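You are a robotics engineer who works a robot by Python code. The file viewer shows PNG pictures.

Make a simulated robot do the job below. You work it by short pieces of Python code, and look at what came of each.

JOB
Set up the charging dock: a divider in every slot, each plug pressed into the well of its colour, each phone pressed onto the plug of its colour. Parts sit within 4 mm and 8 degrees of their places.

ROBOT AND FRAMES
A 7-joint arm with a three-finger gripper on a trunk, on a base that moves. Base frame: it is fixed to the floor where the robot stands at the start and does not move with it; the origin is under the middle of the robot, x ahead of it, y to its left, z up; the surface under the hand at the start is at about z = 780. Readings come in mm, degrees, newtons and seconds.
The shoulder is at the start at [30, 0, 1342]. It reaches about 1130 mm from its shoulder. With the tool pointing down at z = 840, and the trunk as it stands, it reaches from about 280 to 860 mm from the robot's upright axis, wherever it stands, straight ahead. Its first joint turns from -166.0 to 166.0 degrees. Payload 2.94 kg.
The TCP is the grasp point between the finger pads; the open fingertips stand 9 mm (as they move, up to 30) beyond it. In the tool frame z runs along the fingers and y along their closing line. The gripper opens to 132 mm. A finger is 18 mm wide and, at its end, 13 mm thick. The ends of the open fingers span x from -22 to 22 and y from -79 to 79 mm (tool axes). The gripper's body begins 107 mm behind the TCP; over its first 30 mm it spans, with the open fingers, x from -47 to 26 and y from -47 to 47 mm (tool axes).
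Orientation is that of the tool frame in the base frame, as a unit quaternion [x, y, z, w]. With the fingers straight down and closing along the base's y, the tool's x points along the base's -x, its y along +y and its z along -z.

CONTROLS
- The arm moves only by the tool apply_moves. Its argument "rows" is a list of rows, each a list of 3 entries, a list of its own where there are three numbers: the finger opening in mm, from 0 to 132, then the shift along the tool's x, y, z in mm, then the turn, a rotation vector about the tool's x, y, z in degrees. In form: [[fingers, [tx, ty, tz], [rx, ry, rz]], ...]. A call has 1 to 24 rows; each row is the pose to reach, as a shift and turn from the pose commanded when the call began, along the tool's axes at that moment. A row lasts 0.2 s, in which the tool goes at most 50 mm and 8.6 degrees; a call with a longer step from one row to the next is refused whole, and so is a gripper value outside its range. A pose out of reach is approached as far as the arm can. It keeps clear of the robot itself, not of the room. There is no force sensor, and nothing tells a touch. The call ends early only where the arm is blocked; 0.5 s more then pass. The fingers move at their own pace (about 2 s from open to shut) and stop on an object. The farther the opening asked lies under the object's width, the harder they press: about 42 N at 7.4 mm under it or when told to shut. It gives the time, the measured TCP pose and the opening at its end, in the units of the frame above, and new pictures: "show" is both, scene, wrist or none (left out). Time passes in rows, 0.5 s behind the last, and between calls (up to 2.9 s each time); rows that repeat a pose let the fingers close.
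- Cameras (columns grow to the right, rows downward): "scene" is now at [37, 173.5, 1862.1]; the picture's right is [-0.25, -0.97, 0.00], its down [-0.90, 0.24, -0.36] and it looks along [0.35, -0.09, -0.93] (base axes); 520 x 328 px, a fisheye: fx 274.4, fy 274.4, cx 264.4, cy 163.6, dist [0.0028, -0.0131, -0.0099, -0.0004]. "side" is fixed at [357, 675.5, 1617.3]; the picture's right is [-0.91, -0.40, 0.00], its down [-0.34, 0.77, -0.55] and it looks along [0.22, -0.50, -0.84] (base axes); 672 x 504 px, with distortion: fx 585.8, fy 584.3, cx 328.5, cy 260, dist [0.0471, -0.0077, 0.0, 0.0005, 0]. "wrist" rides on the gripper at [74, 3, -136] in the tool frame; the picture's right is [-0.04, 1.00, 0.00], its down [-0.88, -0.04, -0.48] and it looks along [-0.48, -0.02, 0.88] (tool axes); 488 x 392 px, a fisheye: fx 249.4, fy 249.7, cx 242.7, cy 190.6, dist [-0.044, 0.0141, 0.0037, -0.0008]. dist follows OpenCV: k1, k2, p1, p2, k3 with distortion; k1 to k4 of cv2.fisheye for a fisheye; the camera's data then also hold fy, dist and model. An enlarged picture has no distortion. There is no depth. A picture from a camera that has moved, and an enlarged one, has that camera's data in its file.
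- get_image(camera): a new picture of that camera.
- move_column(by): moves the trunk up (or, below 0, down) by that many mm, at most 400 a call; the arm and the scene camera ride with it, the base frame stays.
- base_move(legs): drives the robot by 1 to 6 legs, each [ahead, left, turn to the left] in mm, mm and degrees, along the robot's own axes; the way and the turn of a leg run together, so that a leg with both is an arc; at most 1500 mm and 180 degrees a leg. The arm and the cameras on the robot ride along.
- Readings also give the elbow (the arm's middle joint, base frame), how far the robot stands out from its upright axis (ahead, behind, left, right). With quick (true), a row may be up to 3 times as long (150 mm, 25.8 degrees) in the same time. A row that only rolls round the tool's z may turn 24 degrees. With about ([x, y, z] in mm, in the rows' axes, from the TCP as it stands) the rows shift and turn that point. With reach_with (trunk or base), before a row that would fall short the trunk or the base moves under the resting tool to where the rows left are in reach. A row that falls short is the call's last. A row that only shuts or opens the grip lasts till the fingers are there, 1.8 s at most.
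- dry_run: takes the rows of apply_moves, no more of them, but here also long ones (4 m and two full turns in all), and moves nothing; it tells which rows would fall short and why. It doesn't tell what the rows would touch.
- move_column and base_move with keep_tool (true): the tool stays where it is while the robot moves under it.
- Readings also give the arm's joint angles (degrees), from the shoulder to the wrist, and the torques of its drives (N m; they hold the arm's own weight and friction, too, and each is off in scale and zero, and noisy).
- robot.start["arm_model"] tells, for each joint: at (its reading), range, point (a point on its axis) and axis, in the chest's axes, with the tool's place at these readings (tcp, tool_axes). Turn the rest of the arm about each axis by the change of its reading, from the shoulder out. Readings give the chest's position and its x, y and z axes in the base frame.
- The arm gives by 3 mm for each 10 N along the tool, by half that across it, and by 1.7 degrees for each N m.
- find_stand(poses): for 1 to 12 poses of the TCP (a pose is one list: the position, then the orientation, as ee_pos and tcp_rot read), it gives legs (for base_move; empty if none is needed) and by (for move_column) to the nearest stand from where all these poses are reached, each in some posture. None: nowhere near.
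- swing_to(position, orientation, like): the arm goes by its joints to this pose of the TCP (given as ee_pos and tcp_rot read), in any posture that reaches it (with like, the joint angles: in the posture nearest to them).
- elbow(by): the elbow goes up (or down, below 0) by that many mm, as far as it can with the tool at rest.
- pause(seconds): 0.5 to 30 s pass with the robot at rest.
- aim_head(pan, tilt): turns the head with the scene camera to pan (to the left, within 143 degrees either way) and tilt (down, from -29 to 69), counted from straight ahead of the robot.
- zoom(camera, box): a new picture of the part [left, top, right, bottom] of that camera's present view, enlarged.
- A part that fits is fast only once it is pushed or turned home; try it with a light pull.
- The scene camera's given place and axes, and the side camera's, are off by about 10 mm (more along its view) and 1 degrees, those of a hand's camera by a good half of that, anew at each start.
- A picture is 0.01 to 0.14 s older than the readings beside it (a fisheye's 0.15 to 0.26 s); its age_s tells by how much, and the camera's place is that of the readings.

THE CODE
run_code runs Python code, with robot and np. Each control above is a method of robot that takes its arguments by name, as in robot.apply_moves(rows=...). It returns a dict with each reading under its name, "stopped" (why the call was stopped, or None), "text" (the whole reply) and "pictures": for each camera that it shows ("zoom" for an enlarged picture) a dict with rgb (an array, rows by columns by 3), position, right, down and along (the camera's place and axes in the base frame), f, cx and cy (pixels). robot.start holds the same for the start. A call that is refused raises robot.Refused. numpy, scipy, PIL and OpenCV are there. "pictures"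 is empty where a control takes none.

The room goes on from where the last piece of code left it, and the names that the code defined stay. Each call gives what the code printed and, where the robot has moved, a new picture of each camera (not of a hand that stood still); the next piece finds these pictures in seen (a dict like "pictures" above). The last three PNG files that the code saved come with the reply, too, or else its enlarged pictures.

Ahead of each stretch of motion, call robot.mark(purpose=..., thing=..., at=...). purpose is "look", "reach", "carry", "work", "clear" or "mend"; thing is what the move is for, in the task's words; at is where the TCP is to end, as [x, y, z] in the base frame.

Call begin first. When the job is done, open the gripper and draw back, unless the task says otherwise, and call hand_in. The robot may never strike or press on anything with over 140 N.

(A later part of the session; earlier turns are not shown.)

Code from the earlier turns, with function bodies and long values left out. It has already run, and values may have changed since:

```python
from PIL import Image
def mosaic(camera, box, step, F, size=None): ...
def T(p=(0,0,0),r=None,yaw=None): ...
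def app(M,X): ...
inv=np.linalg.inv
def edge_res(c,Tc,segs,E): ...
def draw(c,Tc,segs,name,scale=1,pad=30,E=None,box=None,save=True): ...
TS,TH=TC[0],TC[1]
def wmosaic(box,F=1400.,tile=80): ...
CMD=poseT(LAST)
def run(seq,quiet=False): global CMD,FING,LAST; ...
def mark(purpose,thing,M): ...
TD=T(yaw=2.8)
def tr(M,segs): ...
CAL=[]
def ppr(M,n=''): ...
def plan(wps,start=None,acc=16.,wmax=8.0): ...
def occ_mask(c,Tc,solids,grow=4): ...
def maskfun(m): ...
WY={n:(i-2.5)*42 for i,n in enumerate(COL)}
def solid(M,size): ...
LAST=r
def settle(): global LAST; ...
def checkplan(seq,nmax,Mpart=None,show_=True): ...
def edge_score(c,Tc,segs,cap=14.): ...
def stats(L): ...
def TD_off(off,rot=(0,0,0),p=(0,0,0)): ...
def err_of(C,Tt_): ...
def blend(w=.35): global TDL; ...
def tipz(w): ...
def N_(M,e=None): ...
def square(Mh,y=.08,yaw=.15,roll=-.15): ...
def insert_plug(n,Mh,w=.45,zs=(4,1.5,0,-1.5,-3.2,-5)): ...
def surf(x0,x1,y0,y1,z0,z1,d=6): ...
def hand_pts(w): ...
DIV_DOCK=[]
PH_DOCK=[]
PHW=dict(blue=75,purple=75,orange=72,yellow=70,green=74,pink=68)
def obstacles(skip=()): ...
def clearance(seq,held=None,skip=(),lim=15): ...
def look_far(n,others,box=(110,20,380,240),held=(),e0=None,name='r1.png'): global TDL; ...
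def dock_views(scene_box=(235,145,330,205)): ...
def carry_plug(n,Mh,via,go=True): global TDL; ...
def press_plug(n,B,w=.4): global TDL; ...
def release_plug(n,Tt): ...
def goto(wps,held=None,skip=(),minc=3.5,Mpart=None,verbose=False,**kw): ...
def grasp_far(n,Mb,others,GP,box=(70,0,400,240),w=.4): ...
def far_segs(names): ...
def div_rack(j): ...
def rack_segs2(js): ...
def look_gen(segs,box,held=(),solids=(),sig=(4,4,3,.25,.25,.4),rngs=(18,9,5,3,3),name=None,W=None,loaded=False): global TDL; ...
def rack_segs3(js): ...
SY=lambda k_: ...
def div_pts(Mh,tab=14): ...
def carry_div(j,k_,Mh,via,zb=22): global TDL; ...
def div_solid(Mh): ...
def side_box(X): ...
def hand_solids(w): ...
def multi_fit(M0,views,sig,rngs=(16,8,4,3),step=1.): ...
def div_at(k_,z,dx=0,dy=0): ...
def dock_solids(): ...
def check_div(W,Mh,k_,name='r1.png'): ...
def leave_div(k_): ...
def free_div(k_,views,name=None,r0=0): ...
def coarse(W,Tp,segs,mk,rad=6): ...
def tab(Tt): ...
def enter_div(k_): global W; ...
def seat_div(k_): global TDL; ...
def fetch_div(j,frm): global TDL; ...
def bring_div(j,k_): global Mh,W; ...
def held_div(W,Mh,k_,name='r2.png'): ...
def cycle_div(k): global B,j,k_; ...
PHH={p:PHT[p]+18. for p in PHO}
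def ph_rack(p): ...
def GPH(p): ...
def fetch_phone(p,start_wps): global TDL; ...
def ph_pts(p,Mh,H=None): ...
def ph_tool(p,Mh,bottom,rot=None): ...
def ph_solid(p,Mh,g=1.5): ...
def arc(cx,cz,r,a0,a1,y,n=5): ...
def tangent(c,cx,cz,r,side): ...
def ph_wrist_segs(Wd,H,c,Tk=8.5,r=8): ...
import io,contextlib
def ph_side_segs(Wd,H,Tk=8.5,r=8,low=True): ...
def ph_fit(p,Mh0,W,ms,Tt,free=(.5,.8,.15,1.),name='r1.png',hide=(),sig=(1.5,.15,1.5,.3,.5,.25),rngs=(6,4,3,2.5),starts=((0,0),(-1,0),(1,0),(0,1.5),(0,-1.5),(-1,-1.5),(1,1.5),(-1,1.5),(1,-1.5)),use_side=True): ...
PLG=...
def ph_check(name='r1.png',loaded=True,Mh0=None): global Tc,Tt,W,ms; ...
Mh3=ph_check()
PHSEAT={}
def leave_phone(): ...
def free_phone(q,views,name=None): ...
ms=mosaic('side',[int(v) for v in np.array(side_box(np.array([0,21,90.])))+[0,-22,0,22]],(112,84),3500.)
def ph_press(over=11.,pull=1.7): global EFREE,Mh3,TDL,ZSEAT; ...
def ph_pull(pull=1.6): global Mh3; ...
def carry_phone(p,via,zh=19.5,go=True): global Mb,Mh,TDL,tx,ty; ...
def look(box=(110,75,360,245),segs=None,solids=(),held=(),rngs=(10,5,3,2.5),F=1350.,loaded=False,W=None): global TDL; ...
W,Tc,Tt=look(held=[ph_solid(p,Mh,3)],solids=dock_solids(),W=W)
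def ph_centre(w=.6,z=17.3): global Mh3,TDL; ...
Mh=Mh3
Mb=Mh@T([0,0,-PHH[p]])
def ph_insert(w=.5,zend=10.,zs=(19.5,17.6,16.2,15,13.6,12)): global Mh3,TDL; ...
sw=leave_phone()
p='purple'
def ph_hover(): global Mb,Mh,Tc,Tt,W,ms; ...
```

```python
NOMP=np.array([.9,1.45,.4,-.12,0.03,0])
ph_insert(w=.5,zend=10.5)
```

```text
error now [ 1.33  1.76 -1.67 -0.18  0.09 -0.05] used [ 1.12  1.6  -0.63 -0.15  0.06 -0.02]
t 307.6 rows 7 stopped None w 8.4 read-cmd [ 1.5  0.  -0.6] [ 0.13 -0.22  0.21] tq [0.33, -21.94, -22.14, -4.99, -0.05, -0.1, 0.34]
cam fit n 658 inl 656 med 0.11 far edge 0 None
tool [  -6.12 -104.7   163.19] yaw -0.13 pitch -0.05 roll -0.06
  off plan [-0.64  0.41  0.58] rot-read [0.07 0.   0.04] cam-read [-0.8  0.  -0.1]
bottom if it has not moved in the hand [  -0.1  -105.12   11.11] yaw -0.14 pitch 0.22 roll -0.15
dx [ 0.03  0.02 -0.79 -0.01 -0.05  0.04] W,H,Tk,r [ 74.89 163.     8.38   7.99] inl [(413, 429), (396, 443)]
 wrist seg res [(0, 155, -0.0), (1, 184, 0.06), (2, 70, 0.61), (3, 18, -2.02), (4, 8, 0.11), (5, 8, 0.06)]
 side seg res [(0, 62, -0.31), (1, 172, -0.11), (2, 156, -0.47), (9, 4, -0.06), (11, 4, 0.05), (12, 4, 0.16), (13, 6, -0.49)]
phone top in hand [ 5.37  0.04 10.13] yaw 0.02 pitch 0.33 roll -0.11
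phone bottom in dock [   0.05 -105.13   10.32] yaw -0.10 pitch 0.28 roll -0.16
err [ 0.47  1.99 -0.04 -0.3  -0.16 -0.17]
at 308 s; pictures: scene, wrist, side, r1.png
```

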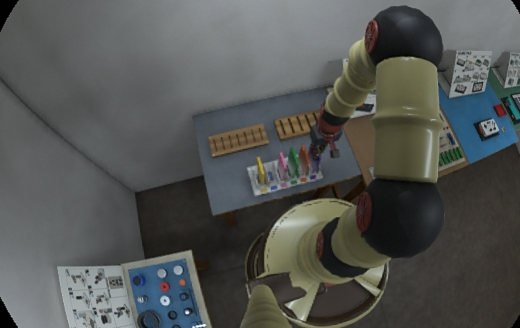

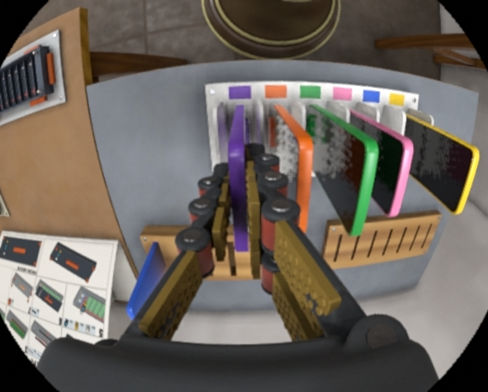

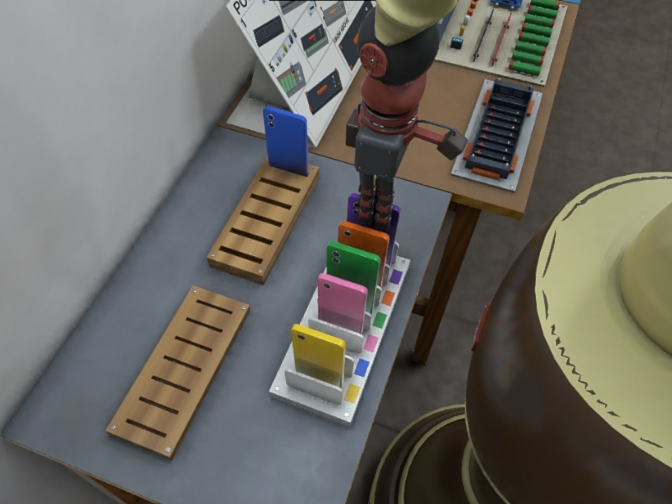

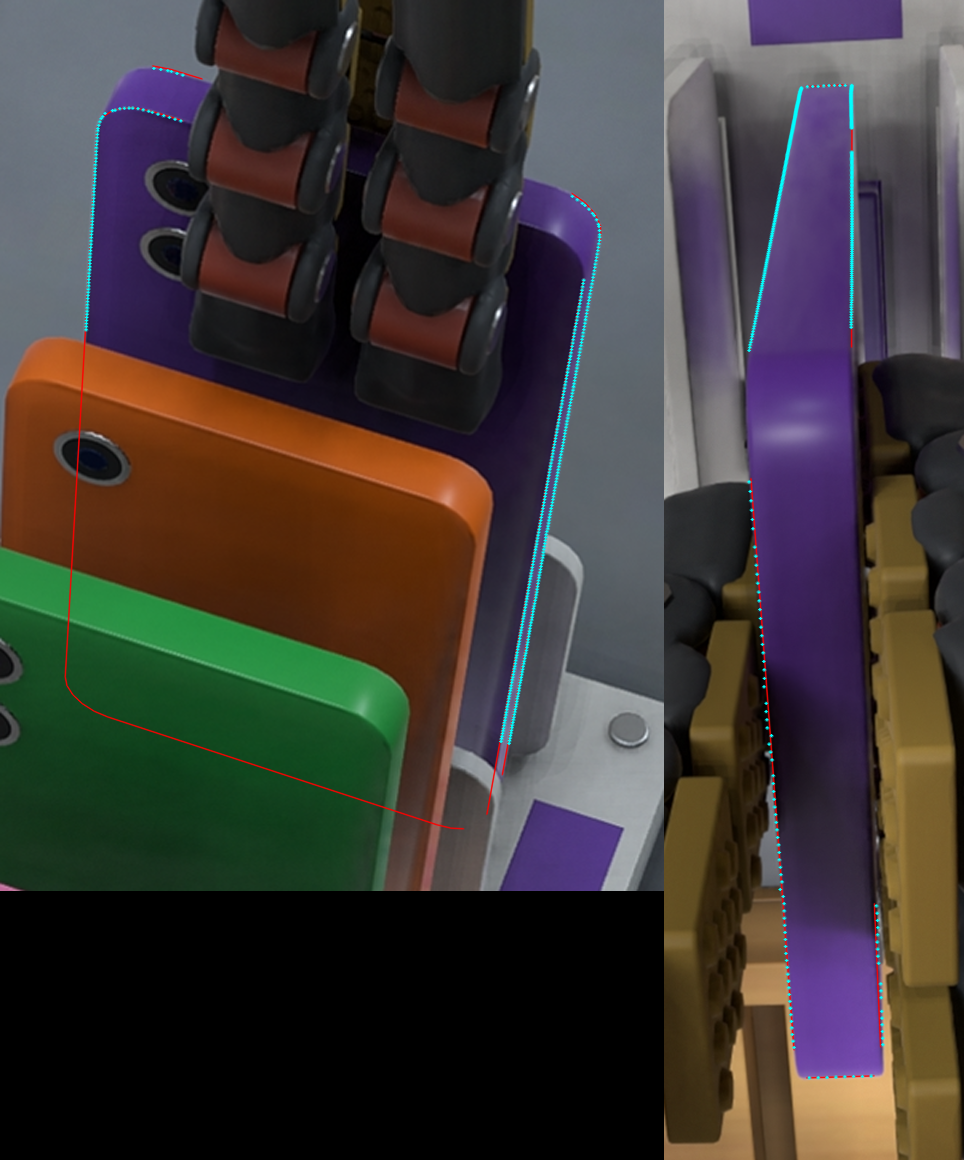

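```python
Mh=Mh3; Mb=Mh@T([0,0,-PHH[p]])
ph_press()
assert ZSEAT<9.0
ph_pull()
```

```text
t 309.3 rows 5 stopped None w 8.4 read-cmd [  0.1  -1.3 -11.8] [0.09 0.38 0.25] tq [0.1, -10.72, -12.21, -3.6, 0.19, -1.37, 0.18]
cam fit n 653 inl 639 med 0.14 far edge 0 None
tool [  -3.84 -105.35  160.58] yaw -0.14 pitch -0.85 roll 0.01
  off plan [ 1.65 -0.22 10.48] rot-read [ 0.03 -0.    0.05] cam-read [ 0.9  0.9 -1.2]
bottom if it has not moved in the hand [   0.19 -105.62    7.64] yaw -0.11 pitch -0.52 roll -0.10
dx [-0.16 -0.03  1.1   0.22  0.01 -0.02] W,H,Tk,r [ 74.85 163.     8.32   8.  ] inl [(420, 423), (380, 431)]
 wrist seg res [(0, 170, 0.08), (1, 181, -0.07), (2, 67, -0.0), (3, 5, -1.8), (4, 8, 0.02)]
 side seg res [(0, 61, -0.19), (1, 170, 0.03), (2, 155, -0.3), (9, 4, -0.23), (11, 4, -0.59), (12, 4, -0.36), (13, 5, 0.15)]
phone top in hand [ 5.21 -0.11 11.22] yaw -0.00 pitch 0.32 roll 0.11
phone bottom in dock [   0.03 -105.15    8.74] yaw -0.14 pitch -0.53 roll 0.12
seat 7.64 err [ 2.31  1.5  10.79 -0.33  0.44 -0.21]
t 311.0 rows 5 stopped None w 8.4 read-cmd [ 0.  -0.9  0.4] [0.2  0.39 0.25] tq [0.93, -24.01, -24.24, -6.59, 0.08, -0.36, 0.29]
cam fit n 651 inl 646 med 0.14 far edge 0 None
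tool [  -3.88 -105.48  160.74] yaw -0.12 pitch -0.84 roll 0.07
  off plan [ 1.61 -0.34 -1.65] rot-read [ 0.08 -0.01 -0.08] cam-read [ 1.1  0.7 -1.2]
bottom if it has not moved in the hand [   0.19 -105.57    7.79] yaw -0.10 pitch -0.51 roll -0.04
dx [-0.38 -0.05  0.57  0.18 -0.11 -0.11] W,H,Tk,r [ 74.84 163.     8.31   8.12] inl [(406, 420), (371, 430)]
 wrist seg res [(0, 160, 0.04), (1, 183, 0.02), (2, 67, 0.17), (3, 4, -2.15), (4, 8, 0.1), (5, 8, -0.15)]
 side seg res [(0, 61, 0.15), (1, 170, 0.06), (2, 154, -0.35), (9, 4, -0.9), (11, 4, -1.52), (12, 4, -1.1), (13, 4, 0.71)]
phone top in hand [ 4.94 -0.11 10.69] yaw -0.09 pitch 0.44 roll 0.07
phone bottom in dock [   0.07 -105.2     8.36] yaw -0.21 pitch -0.40 roll 0.14
rose by 0.16 err [ 2.25  1.43 -1.34 -0.27  0.43 -0.2 ] free [ 0.64  1.78  0.3  -0.23 -0.09 -0.1 ]
at 312 s; pictures: scene, wrist, side, r1.png
```

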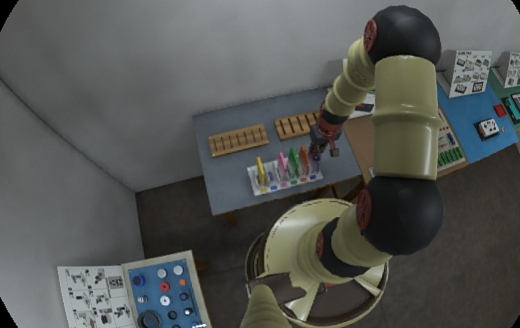

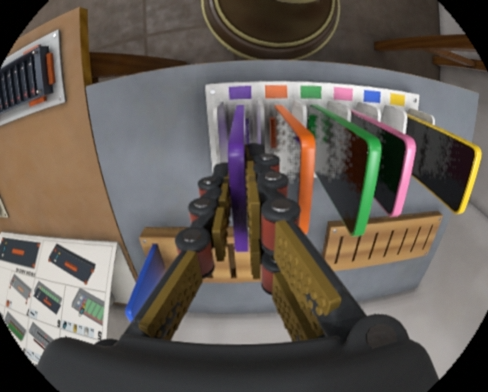

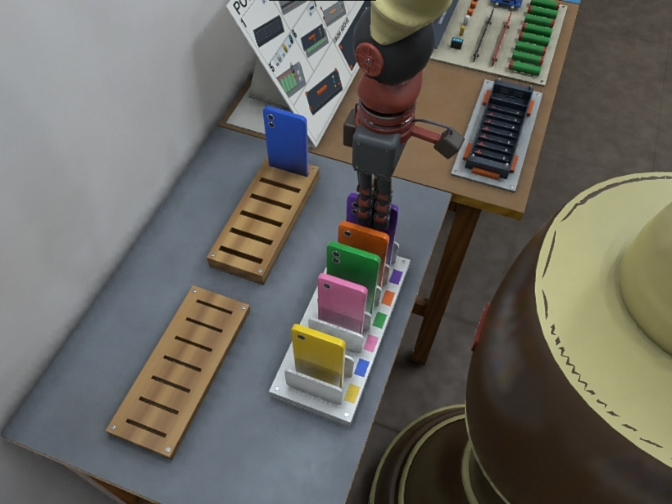

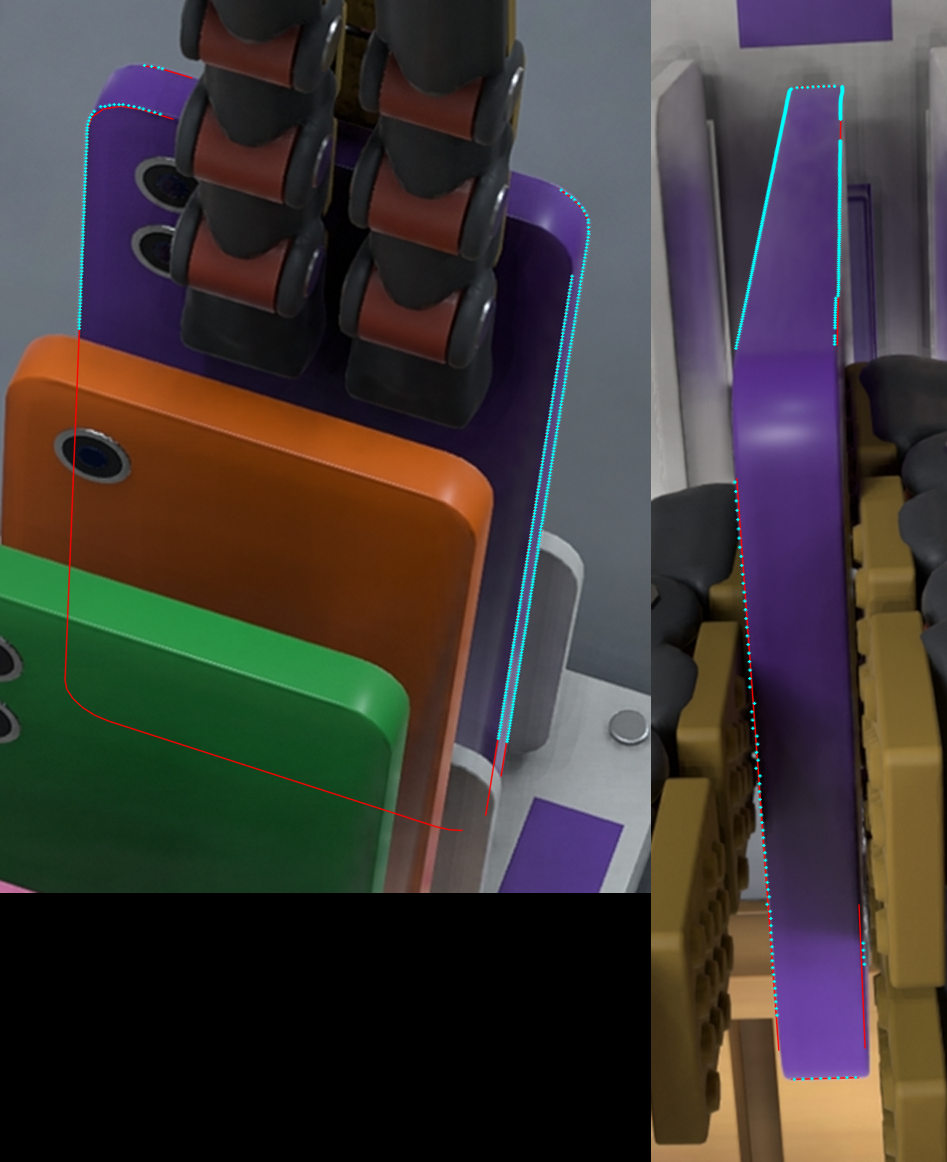

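```python
print(app(inv(TD),LAST['elbow']) if 'elbow' in LAST else LAST.keys())
sw=leave_phone()
p='blue'
fetch_phone(p,sw)
carry_phone(p,[[112,58,84]],zh=20.5,go=False)
```

```text
[-136.48  -58.36  822.6 ]
t 312.5 rows 1 stopped None w 20.9 read-cmd [-1.6 -0.8 -1.3] [ 0.33 -0.18  0.24] tq [0.35, -20.74, -21.06, -4.95, 0.08, -0.14, 0.27]
clearances {'hand-dorange': (6.8, 0), 'hand-dpurple': (5.7, 2), 'hand-rblue': (5.0, 10)}
t 317.3 rows 14 stopped None w 8.3 read-cmd [ 3.2 -2.7  0. ] [-0.01  0.05  0.2 ] tq [0.08, -36.66, -27.97, -9.49, 0.1, 0.0, 0.33]
  2.5 [ 200.03 -249.59   -8.81] yaw 0.00 pitch -0.00 roll -0.00
  2.5 [ 200.04 -249.59    7.27] yaw -0.00 pitch -0.00 roll 0.00
  2.5 [ 199.9  -249.41   33.11] yaw -0.00 pitch -0.00 roll 0.00
  2.5 [ 191.11 -218.9    53.43] yaw -0.00 pitch -0.00 roll 0.00
  2.5 [ 178.57 -175.01   58.28] yaw -0.00 pitch -0.00 roll 0.00
  2.5 [ 166.03 -131.12   63.12] yaw -0.00 pitch -0.00 roll 0.00
  2.5 [153.5  -87.23  67.97] yaw -0.00 pitch -0.00 roll 0.00
  2.5 [140.96 -43.35  72.81] yaw -0.00 pitch -0.00 roll 0.00
  2.5 [128.42   0.54  77.66] yaw -0.00 pitch -0.00 roll 0.00
  2.5 [108.82  41.23  81.82] yaw -0.00 pitch -0.00 roll 0.00
  2.5 [67.88 59.66 82.4 ] yaw -0.00 pitch -0.00 roll 0.00
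  2.5 [26.32 61.56 80.94] yaw -0.00 pitch -0.00 roll 0.00
  2.5 [ 2.85 62.53 71.08] yaw -0.00 pitch -0.00 roll 0.00
  2.5 [-0.   62.65 49.63] yaw -0.00 pitch -0.00 roll 0.00
  2.5 [-0.   62.65 35.93] yaw -0.00 pitch -0.00 roll 0.00
  2.5 [-0.   62.65 26.95] yaw -0.00 pitch -0.00 roll 0.00
  2.5 [-0.   62.65 20.5 ] yaw -0.00 pitch -0.00 roll 0.00
clearances {'held-table': (8.3, 0), 'held-div4': (14.4, 13), 'held-div5': (14.9, 13), 'hand-dyellow': (17.5, 16), 'hand-dpink': (20.3, 16), 'held-tongueblue': (5.5, 16), 'held-plugblue': (11.5, 16), 'held-dock': (19.5, 16)}
at 317 s; pictures: scene, wrist, side
```

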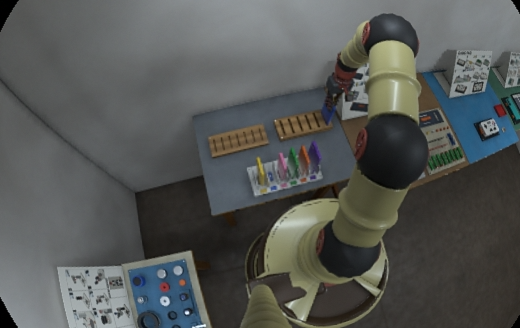

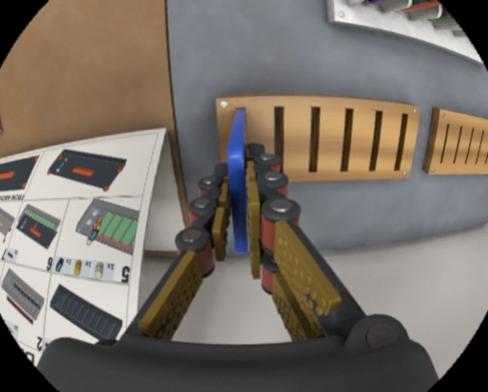

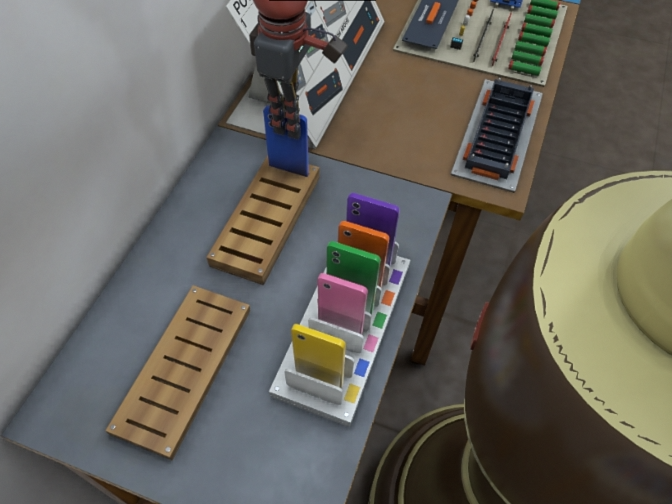

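```python
carry_phone(p,[[112,58,84]],zh=20.5)
d=ph_hover()
```

```text
clearances {'held-table': (8.3, 0), 'held-div4': (14.4, 13), 'held-div5': (14.9, 13), 'hand-dyellow': (17.5, 16), 'hand-dpink': (20.3, 16), 'held-tongueblue': (5.5, 16), 'held-plugblue': (11.5, 16), 'held-dock': (19.5, 16)}
t 321.7 rows 17 stopped None w 8.3 read-cmd [ 0.8  0.4 -0.2] [-0.25  0.16  0.2 ] tq [0.01, -20.52, -21.93, -4.79, -0.03, -0.11, 0.27]
cam fit n 812 inl 812 med 0.13 far edge 0 None
tool [ -5.47  63.61 172.1 ] yaw -0.17 pitch -0.16 roll 0.18
  off plan [ 0.03  0.96 -0.4 ] rot-read [-0.05  0.   -0.03] cam-read [0.4 0.2 0.2]
dx [ 1.16 -0.06  2.13  0.13 -0.2  -0.06] W,H,Tk,r [ 74.91 160.     8.28   8.11] inl [(475, 489), (378, 435)]
 wrist seg res [(0, 159, 0.03), (1, 179, 0.04), (2, 73, 0.05), (3, 8, -2.0), (4, 8, 0.1), (5, 8, -0.39)]
 side seg res [(0, 108, 0.03), (1, 179, 0.02), (2, 172, -0.43), (9, 4, -0.65), (10, 4, -1.3), (11, 4, -0.72), (12, 4, -0.39)]
phone top in hand [ 6.56 -0.13 10.13] yaw -0.06 pitch 0.20 roll 0.13
phone bottom in dock [ 1.23 64.3  22.22] yaw -0.23 pitch 0.04 roll 0.31
err [ 0.65  2.59  0.51  0.08  0.21 -0.09]
at 322 s; pictures: scene, wrist, side, r1.png
```

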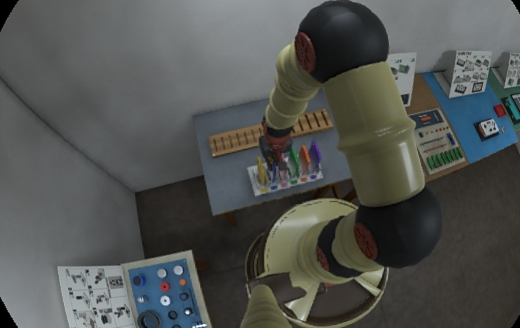

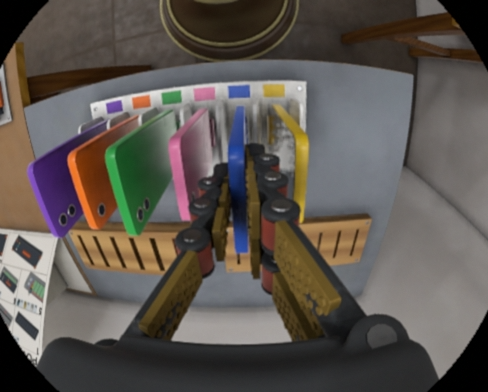

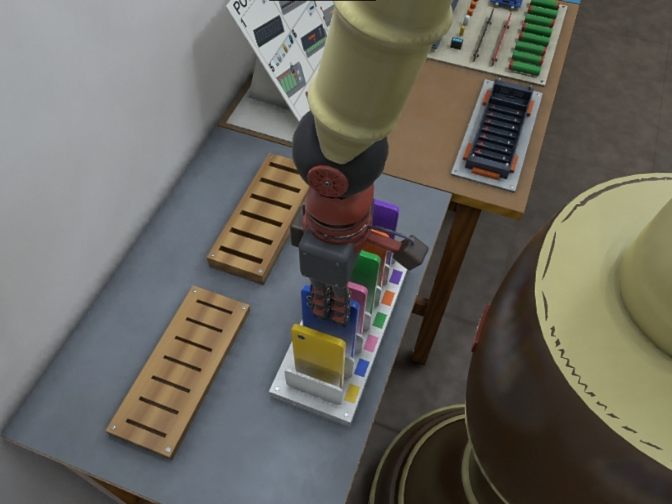

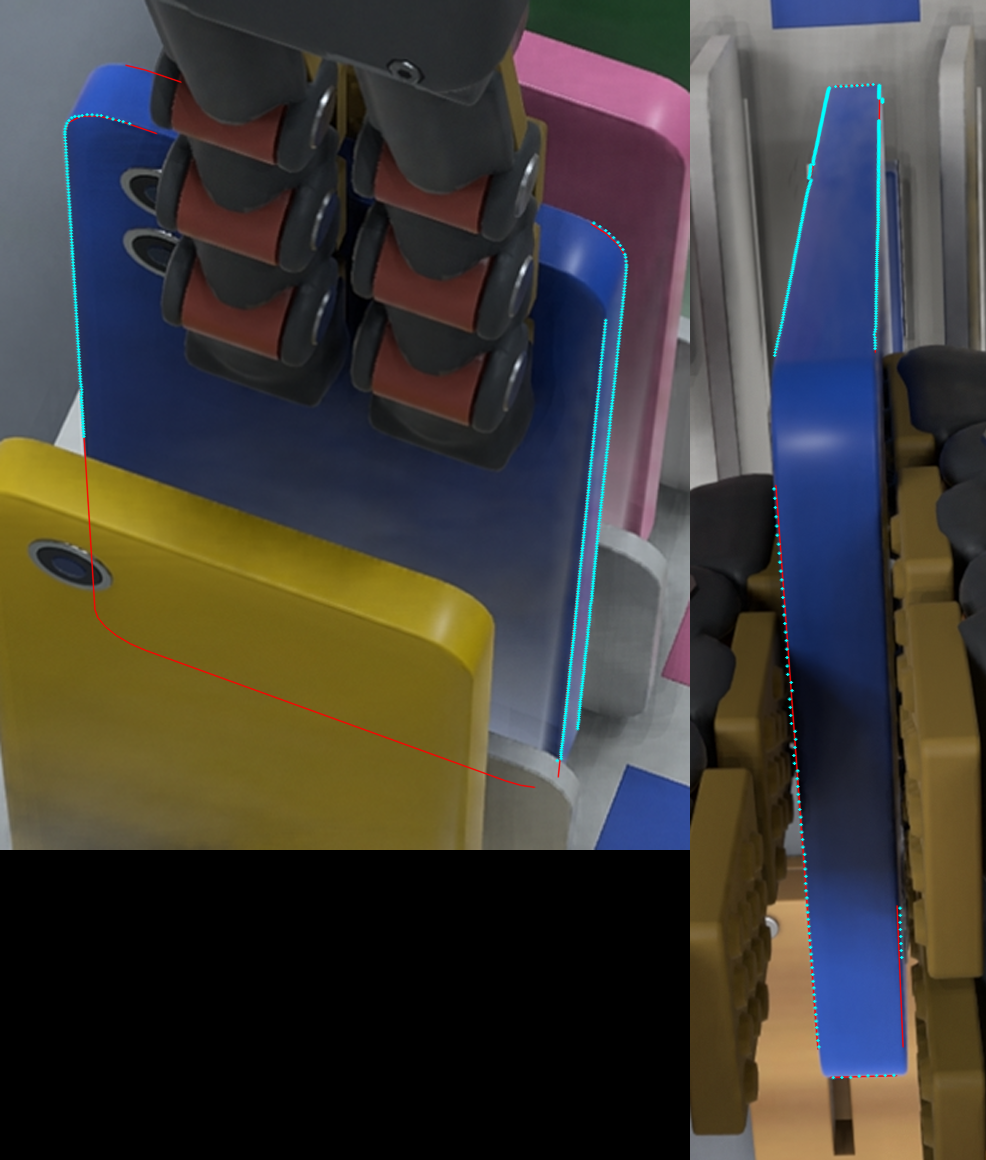

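```python
ty=62.8
ph_insert(w=.45,zend=10.5)
```

```text
error now [ 0.65  2.59  0.51  0.08  0.21 -0.09] used [ 0.79  1.96  0.45 -0.03  0.11 -0.04]
t 323.7 rows 7 stopped None w 8.3 read-cmd [-0.2 -1.1 -0.9] [0.12 0.15 0.26] tq [0.31, -20.24, -21.27, -5.13, -0.14, -0.19, 0.33]
cam fit n 807 inl 805 med 0.13 far edge 0 None
tool [ -6.33  62.44 160.32] yaw -0.17 pitch -0.29 roll -0.24
  off plan [ 0.26 -0.47 -0.07] rot-read [-0.08  0.    0.08] cam-read [-0.   0.7 -0.4]
bottom if it has not moved in the hand [ 0.03 62.03 10.42] yaw -0.23 pitch -0.09 roll -0.11
dx [ 0.32 -0.03 -0.37  0.06  0.15  0.06] W,H,Tk,r [ 74.87 160.     8.35   8.06] inl [(446, 469), (420, 454)]
 wrist seg res [(0, 179, 0.0), (1, 178, 0.01), (2, 73, -0.11), (3, 8, -1.67), (4, 8, 0.04), (5, 8, -0.29)]
 side seg res [(0, 97, 0.02), (1, 180, 0.05), (2, 165, -0.49), (9, 4, -0.93), (11, 4, -1.73), (12, 4, -1.28)]
phone top in hand [ 6.96 -0.19  9.76] yaw -0.00 pitch 0.05 roll 0.20
phone bottom in dock [ 0.02 62.15 10.05] yaw -0.17 pitch -0.23 roll -0.04
err [ 1.02  1.49  0.38 -0.14  0.2  -0.27]
at 324 s; pictures: scene, wrist, side, r1.png
```

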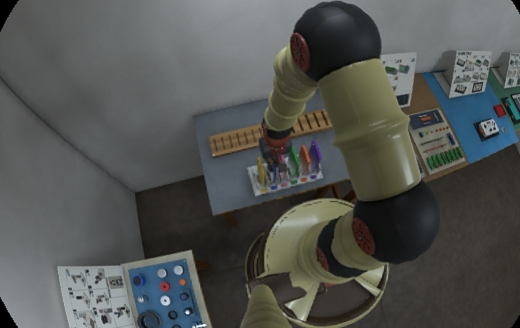

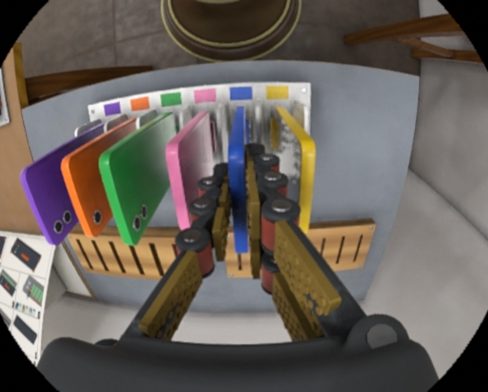

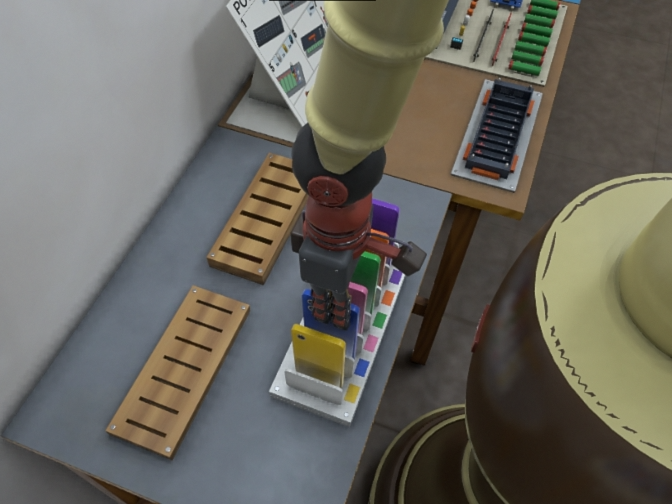

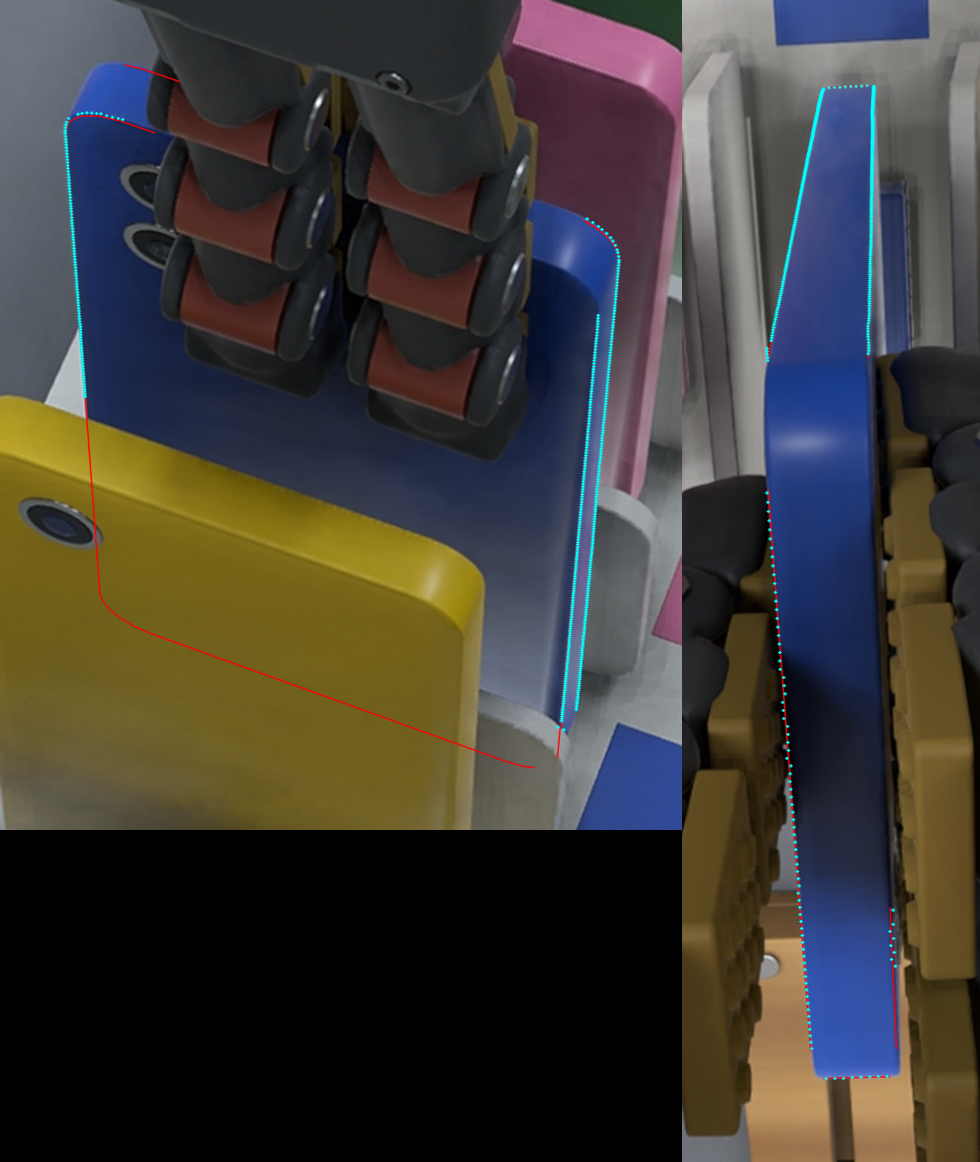

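```python
Mh=Mh3; Mb=Mh@T([0,0,-PHH[p]])
ph_press()
assert ZSEAT<9.0
ph_pull()
```

```text
t 325.5 rows 5 stopped None w 8.3 read-cmd [  0.4  -2.9 -12.3] [ 0.04  0.42 -0.02] tq [0.56, -10.46, -11.42, -3.1, -0.27, -1.42, 0.36]
cam fit n 800 inl 800 med 0.14 far edge 0 None
tool [ -5.92  62.28 157.85] yaw 0.33 pitch -0.40 roll -0.13
  off plan [ 1.04 -0.68 10.41] rot-read [-0.07 -0.   -0.07] cam-read [ 1.3  1.9 -1.4]
bottom if it has not moved in the hand [ 0.15 62.32  7.57] yaw 0.33 pitch -0.34 roll 0.06
dx [-0.56  0.01  0.58  0.14 -0.22 -0.14] W,H,Tk,r [ 74.94 160.     8.25   8.06] inl [(452, 464), (417, 452)]
 wrist seg res [(0, 180, 0.04), (1, 178, 0.04), (2, 72, 0.12), (3, 6, -2.22), (4, 8, 0.07), (5, 8, -0.32)]
 side seg res [(0, 94, 0.02), (1, 180, 0.01), (2, 162, -0.46), (9, 4, -0.49), (10, 4, -0.93), (11, 4, -0.37), (12, 4, -0.24)]
phone top in hand [ 6.28 -0.27 10.34] yaw -0.15 pitch 0.27 roll 0.34
phone bottom in dock [ 0.09 62.65  8.15] yaw 0.18 pitch -0.12 roll 0.20
seat 7.57 err [ 1.98  0.77 10.81 -0.07  0.47  0.17]
t 327.1 rows 5 stopped None w 8.3 read-cmd [ 0.1 -1.2  1.4] [ 0.27  0.2  -0.13] tq [0.32, -21.87, -23.01, -5.48, 0.02, -0.41, 0.28]
cam fit n 777 inl 777 med 0.13 far edge 0 None
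tool [ -6.49  62.97 158.14] yaw 0.32 pitch -0.19 roll -0.38
  off plan [ 0.47  0.01 -1.52] rot-read [-0.06  0.02  0.05] cam-read [0.6 0.9 0.3]
bottom if it has not moved in the hand [ 0.12 62.38  7.88] yaw 0.32 pitch -0.14 roll -0.18
dx [-0.27  0.07  1.03  0.18 -0.03  0.03] W,H,Tk,r [ 74.85 160.     8.31   7.99] inl [(463, 465), (414, 452)]
 wrist seg res [(0, 179, 0.01), (1, 178, 0.05), (2, 73, 0.01), (3, 14, -1.63), (4, 8, -0.02)]
 side seg res [(0, 94, -0.09), (1, 180, 0.01), (2, 163, -0.39), (9, 4, -0.14), (10, 4, -0.36), (11, 4, 0.1), (12, 4, 0.13)]
phone top in hand [ 6.66 -0.22 10.79] yaw 0.03 pitch 0.09 roll 0.37
phone bottom in dock [-0.08 62.85  8.91] yaw 0.36 pitch -0.10 roll -0.00
rose by 0.31 err [ 1.44  1.49 -1.13 -0.31  0.27  0.16] free [ 0.97  1.48  0.39 -0.13  0.13 -0.16]
at 328 s; pictures: scene, wrist, side, r1.png
```

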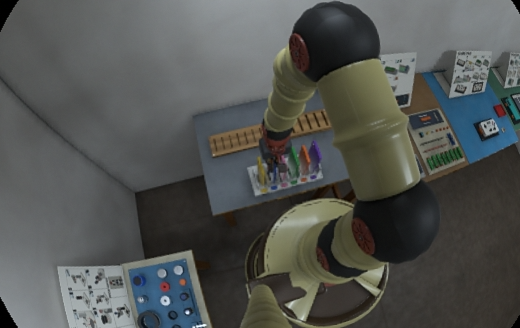

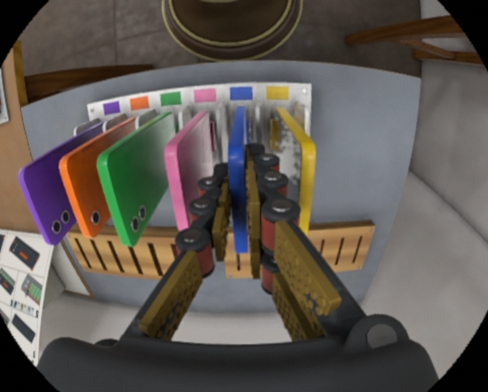

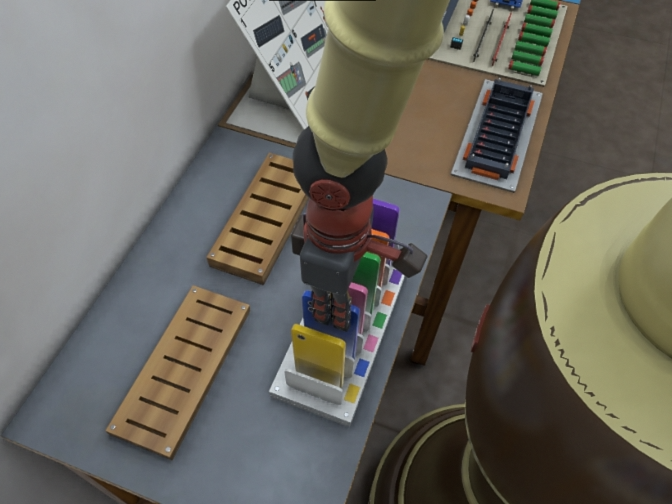

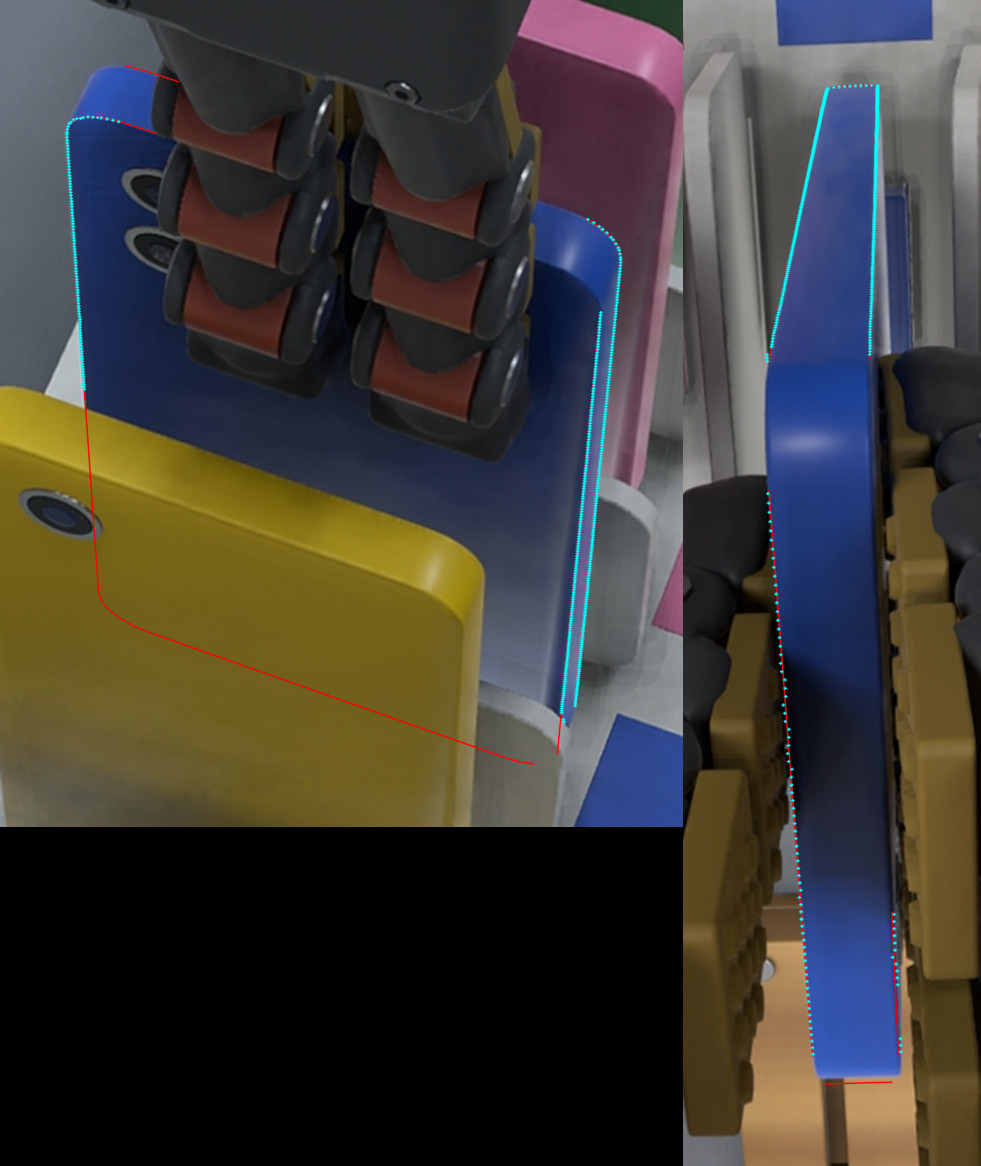

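```python
PH_DOCK.append(p); PHSEAT[p]=Tt@Mh3
A=CMD@T([0,0,-62]); B=CMD@T([0,0,-165])
mark('clear','blue phone',B); run([(21,CMD)]); assert LAST['width']>17
seq=plan([dict(M=CMD@T([0,0,-26]),v=20),dict(M=CMD@T([0,0,-85])),dict(M=B,f=80)])
checkplan(seq,24); b=clearance(seq); assert all(v[0]>3.5 for v in b.values())
run(seq); settle()
```

```text
t 328.6 rows 1 stopped None w 20.8 read-cmd [ 0.5 -1.  -1.2] [-0.18  0.07 -0.13] tq [0.39, -20.19, -20.62, -3.97, -0.11, -0.14, 0.37]
 21.0 [ -6.96  62.99 167.31] yaw 0.00 pitch -0.05 roll -0.20
 21.0 [ -6.94  63.05 186.28] yaw 0.00 pitch -0.05 roll -0.20
 21.0 [ -6.91  63.15 213.95] yaw 0.00 pitch -0.05 roll -0.20
 80.0 [ -6.87  63.29 255.88] yaw 0.00 pitch -0.05 roll -0.20
 80.0 [ -6.84  63.42 294.08] yaw 0.00 pitch -0.05 roll -0.20
 80.0 [ -6.81  63.5  317.02] yaw 0.00 pitch -0.05 roll -0.20
 80.0 [ -6.81  63.53 324.66] yaw 0.00 pitch -0.05 roll -0.20
clearances {'hand-dpink': (8.7, 0), 'hand-dyellow': (6.4, 0), 'hand-dblue': (5.9, 0)}
t 330.5 rows 7 stopped None w 80.0 read-cmd [ 0.  -0.1 -0.4] [ 0.16 -0.03  0.1 ] tq [0.4, -14.78, -21.57, -9.01, -0.06, -0.04, 0.34]
at 331 s; pictures: scene, wrist, side
```

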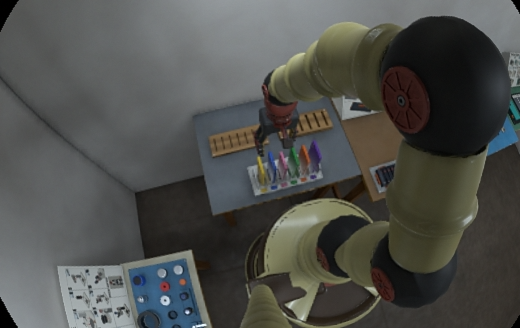

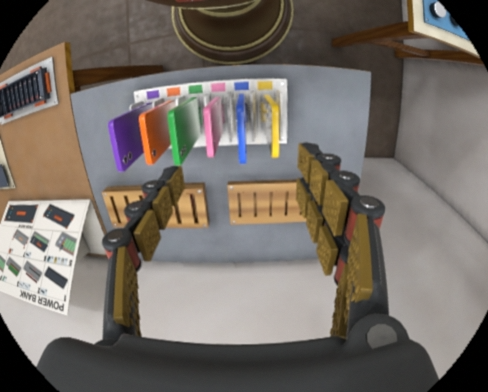

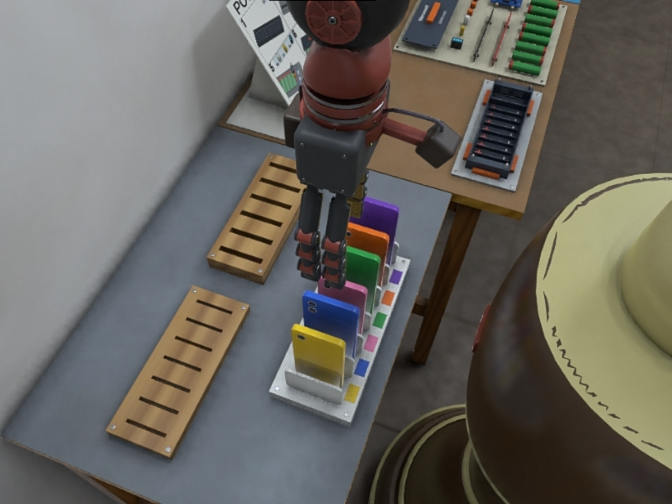

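```python
W=wmosaic((95,62,305,182),F=1400.,tile=70)
W,Tc,Tt=look(W=W,solids=dock_solids(),loaded=True)
msf=mosaic('side',[262,185,425,430],(112,84),3500.)
Image.fromarray(msf['rgb']).save('r2.png')
phs={q:solid(T([0,WY[q],PHH[q]+8]),(PHW[q],8.5,PHH[q])) for q in PH_DOCK}; dvs={q:solid(T([0,SY(q),58]),(84,7,58)) for q in DIV_DOCK}
hand=[app(Tt,S) for S in hand_solids(80)]
allsegs=[]
for q in sorted(PH_DOCK,key=lambda q:WY[q]):
    H=PHH[q]; Wd=PHW[q]-.15; h=4.2; Mx=lambda x:T([PLG[q][0],PLG[q][1],8])@T(x[:3],x[3:])@T([0,0,H])
    sy=np.sign(Tc[1,3]-WY[q])
    Sw=[((-Wd/2,s*h,-8),(-Wd/2,s*h,-H+8)) for s in (1,-1)]+[((-Wd/2+8,s*h,0),(Wd/2-8,s*h,0)) for s in (1,-1)]
    x_,z_=tangent(app(inv(Mx(np.zeros(6))),Tc[:3,3]),Wd/2-8,-8,8,-1); Sw+=[((x_,-3.4,z_),(x_,3.4,z_))]
    Ss=ph_side_segs(Wd,H,8.4,8); Ss=Ss[:3]+Ss[4:13]+[((-Wd/2+8,s*h,0),(Wd/2-8,s*h,0)) for s in (1,-1)]
    mw=maskfun(occ_mask(W,Tc,[S for k,S in list(phs.items()) if k!=q and (WY[k]-WY[q])*sy>0 and (Tc[1,3]-WY[k])*sy>-10]+[S for k,S in dvs.items() if (SY(k)-WY[q])*sy>0 and (Tc[1,3]-SY(k))*sy>0],3))
    m_s=maskfun(occ_mask(msf,TS,[S for k,S in phs.items() if WY[k]>WY[q]]+[S for k,S in dvs.items() if SY(k)>WY[q]]+hand,4))
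    with contextlib.redirect_stdout(io.StringIO()):
        M,Es=multi_fit(T([PLG[q][0],PLG[q][1],8]),[(W,Tc,tr(T([0,0,H]),Sw),mw,.7),(msf,TS,tr(T([0,0,H]),Ss),m_s,1.)],sig=(2,2,3,3,3,3),rngs=(8,5,3,2.5))
    inl=[(int((abs(edge_res(c,t,tr(M@T([0,0,H]),S),E))<1).sum()),len(E[0])) for c,t,S,E in ((W,Tc,Sw,Es[0]),(msf,TS,Ss,Es[1]))]
    ppr(T([0,-WY[q],0])@M,'%-7s inl %s foot rel. to well'%(q,inl)); allsegs+=tr(M@T([0,0,H]),Sw)
draw(W,Tc,allsegs,'r1.png',1.1,pad=90)
```

```text
cam fit n 977 inl 910 med 0.27 far edge 69 -0.01
tool [ -8.9   63.98 323.22] yaw 0.17 pitch -0.06 roll -0.17
  off plan [-2.09  0.45 -1.44] rot-read [-0.16  0.   -0.02] cam-read [-1.5  0.3 -1.4]
purple  inl [(375, 400), (339, 339)] foot rel. to well [-0.34  2.12 11.68] yaw 0.37 pitch -0.21 roll 0.02
orange  inl [(375, 377), (332, 332)] foot rel. to well [-0.42  1.59 10.61] yaw 0.20 pitch 0.09 roll 0.43
green   inl [(327, 400), (325, 326)] foot rel. to well [-0.34  1.35  9.55] yaw 0.28 pitch -0.04 roll 0.58
pink    inl [(248, 276), (285, 285)] foot rel. to well [-0.39  0.99  9.03] yaw 0.09 pitch 0.06 roll 0.50
blue    inl [(372, 403), (490, 493)] foot rel. to well [-0.12  0.03  9.  ] yaw 0.38 pitch -0.03 roll 0.06
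yellow  inl [(334, 338), (502, 503)] foot rel. to well [ 0.06 -0.18  8.69] yaw 0.01 pitch -0.20 roll -0.11
at 331 s; pictures: r2.png, r1.png
```

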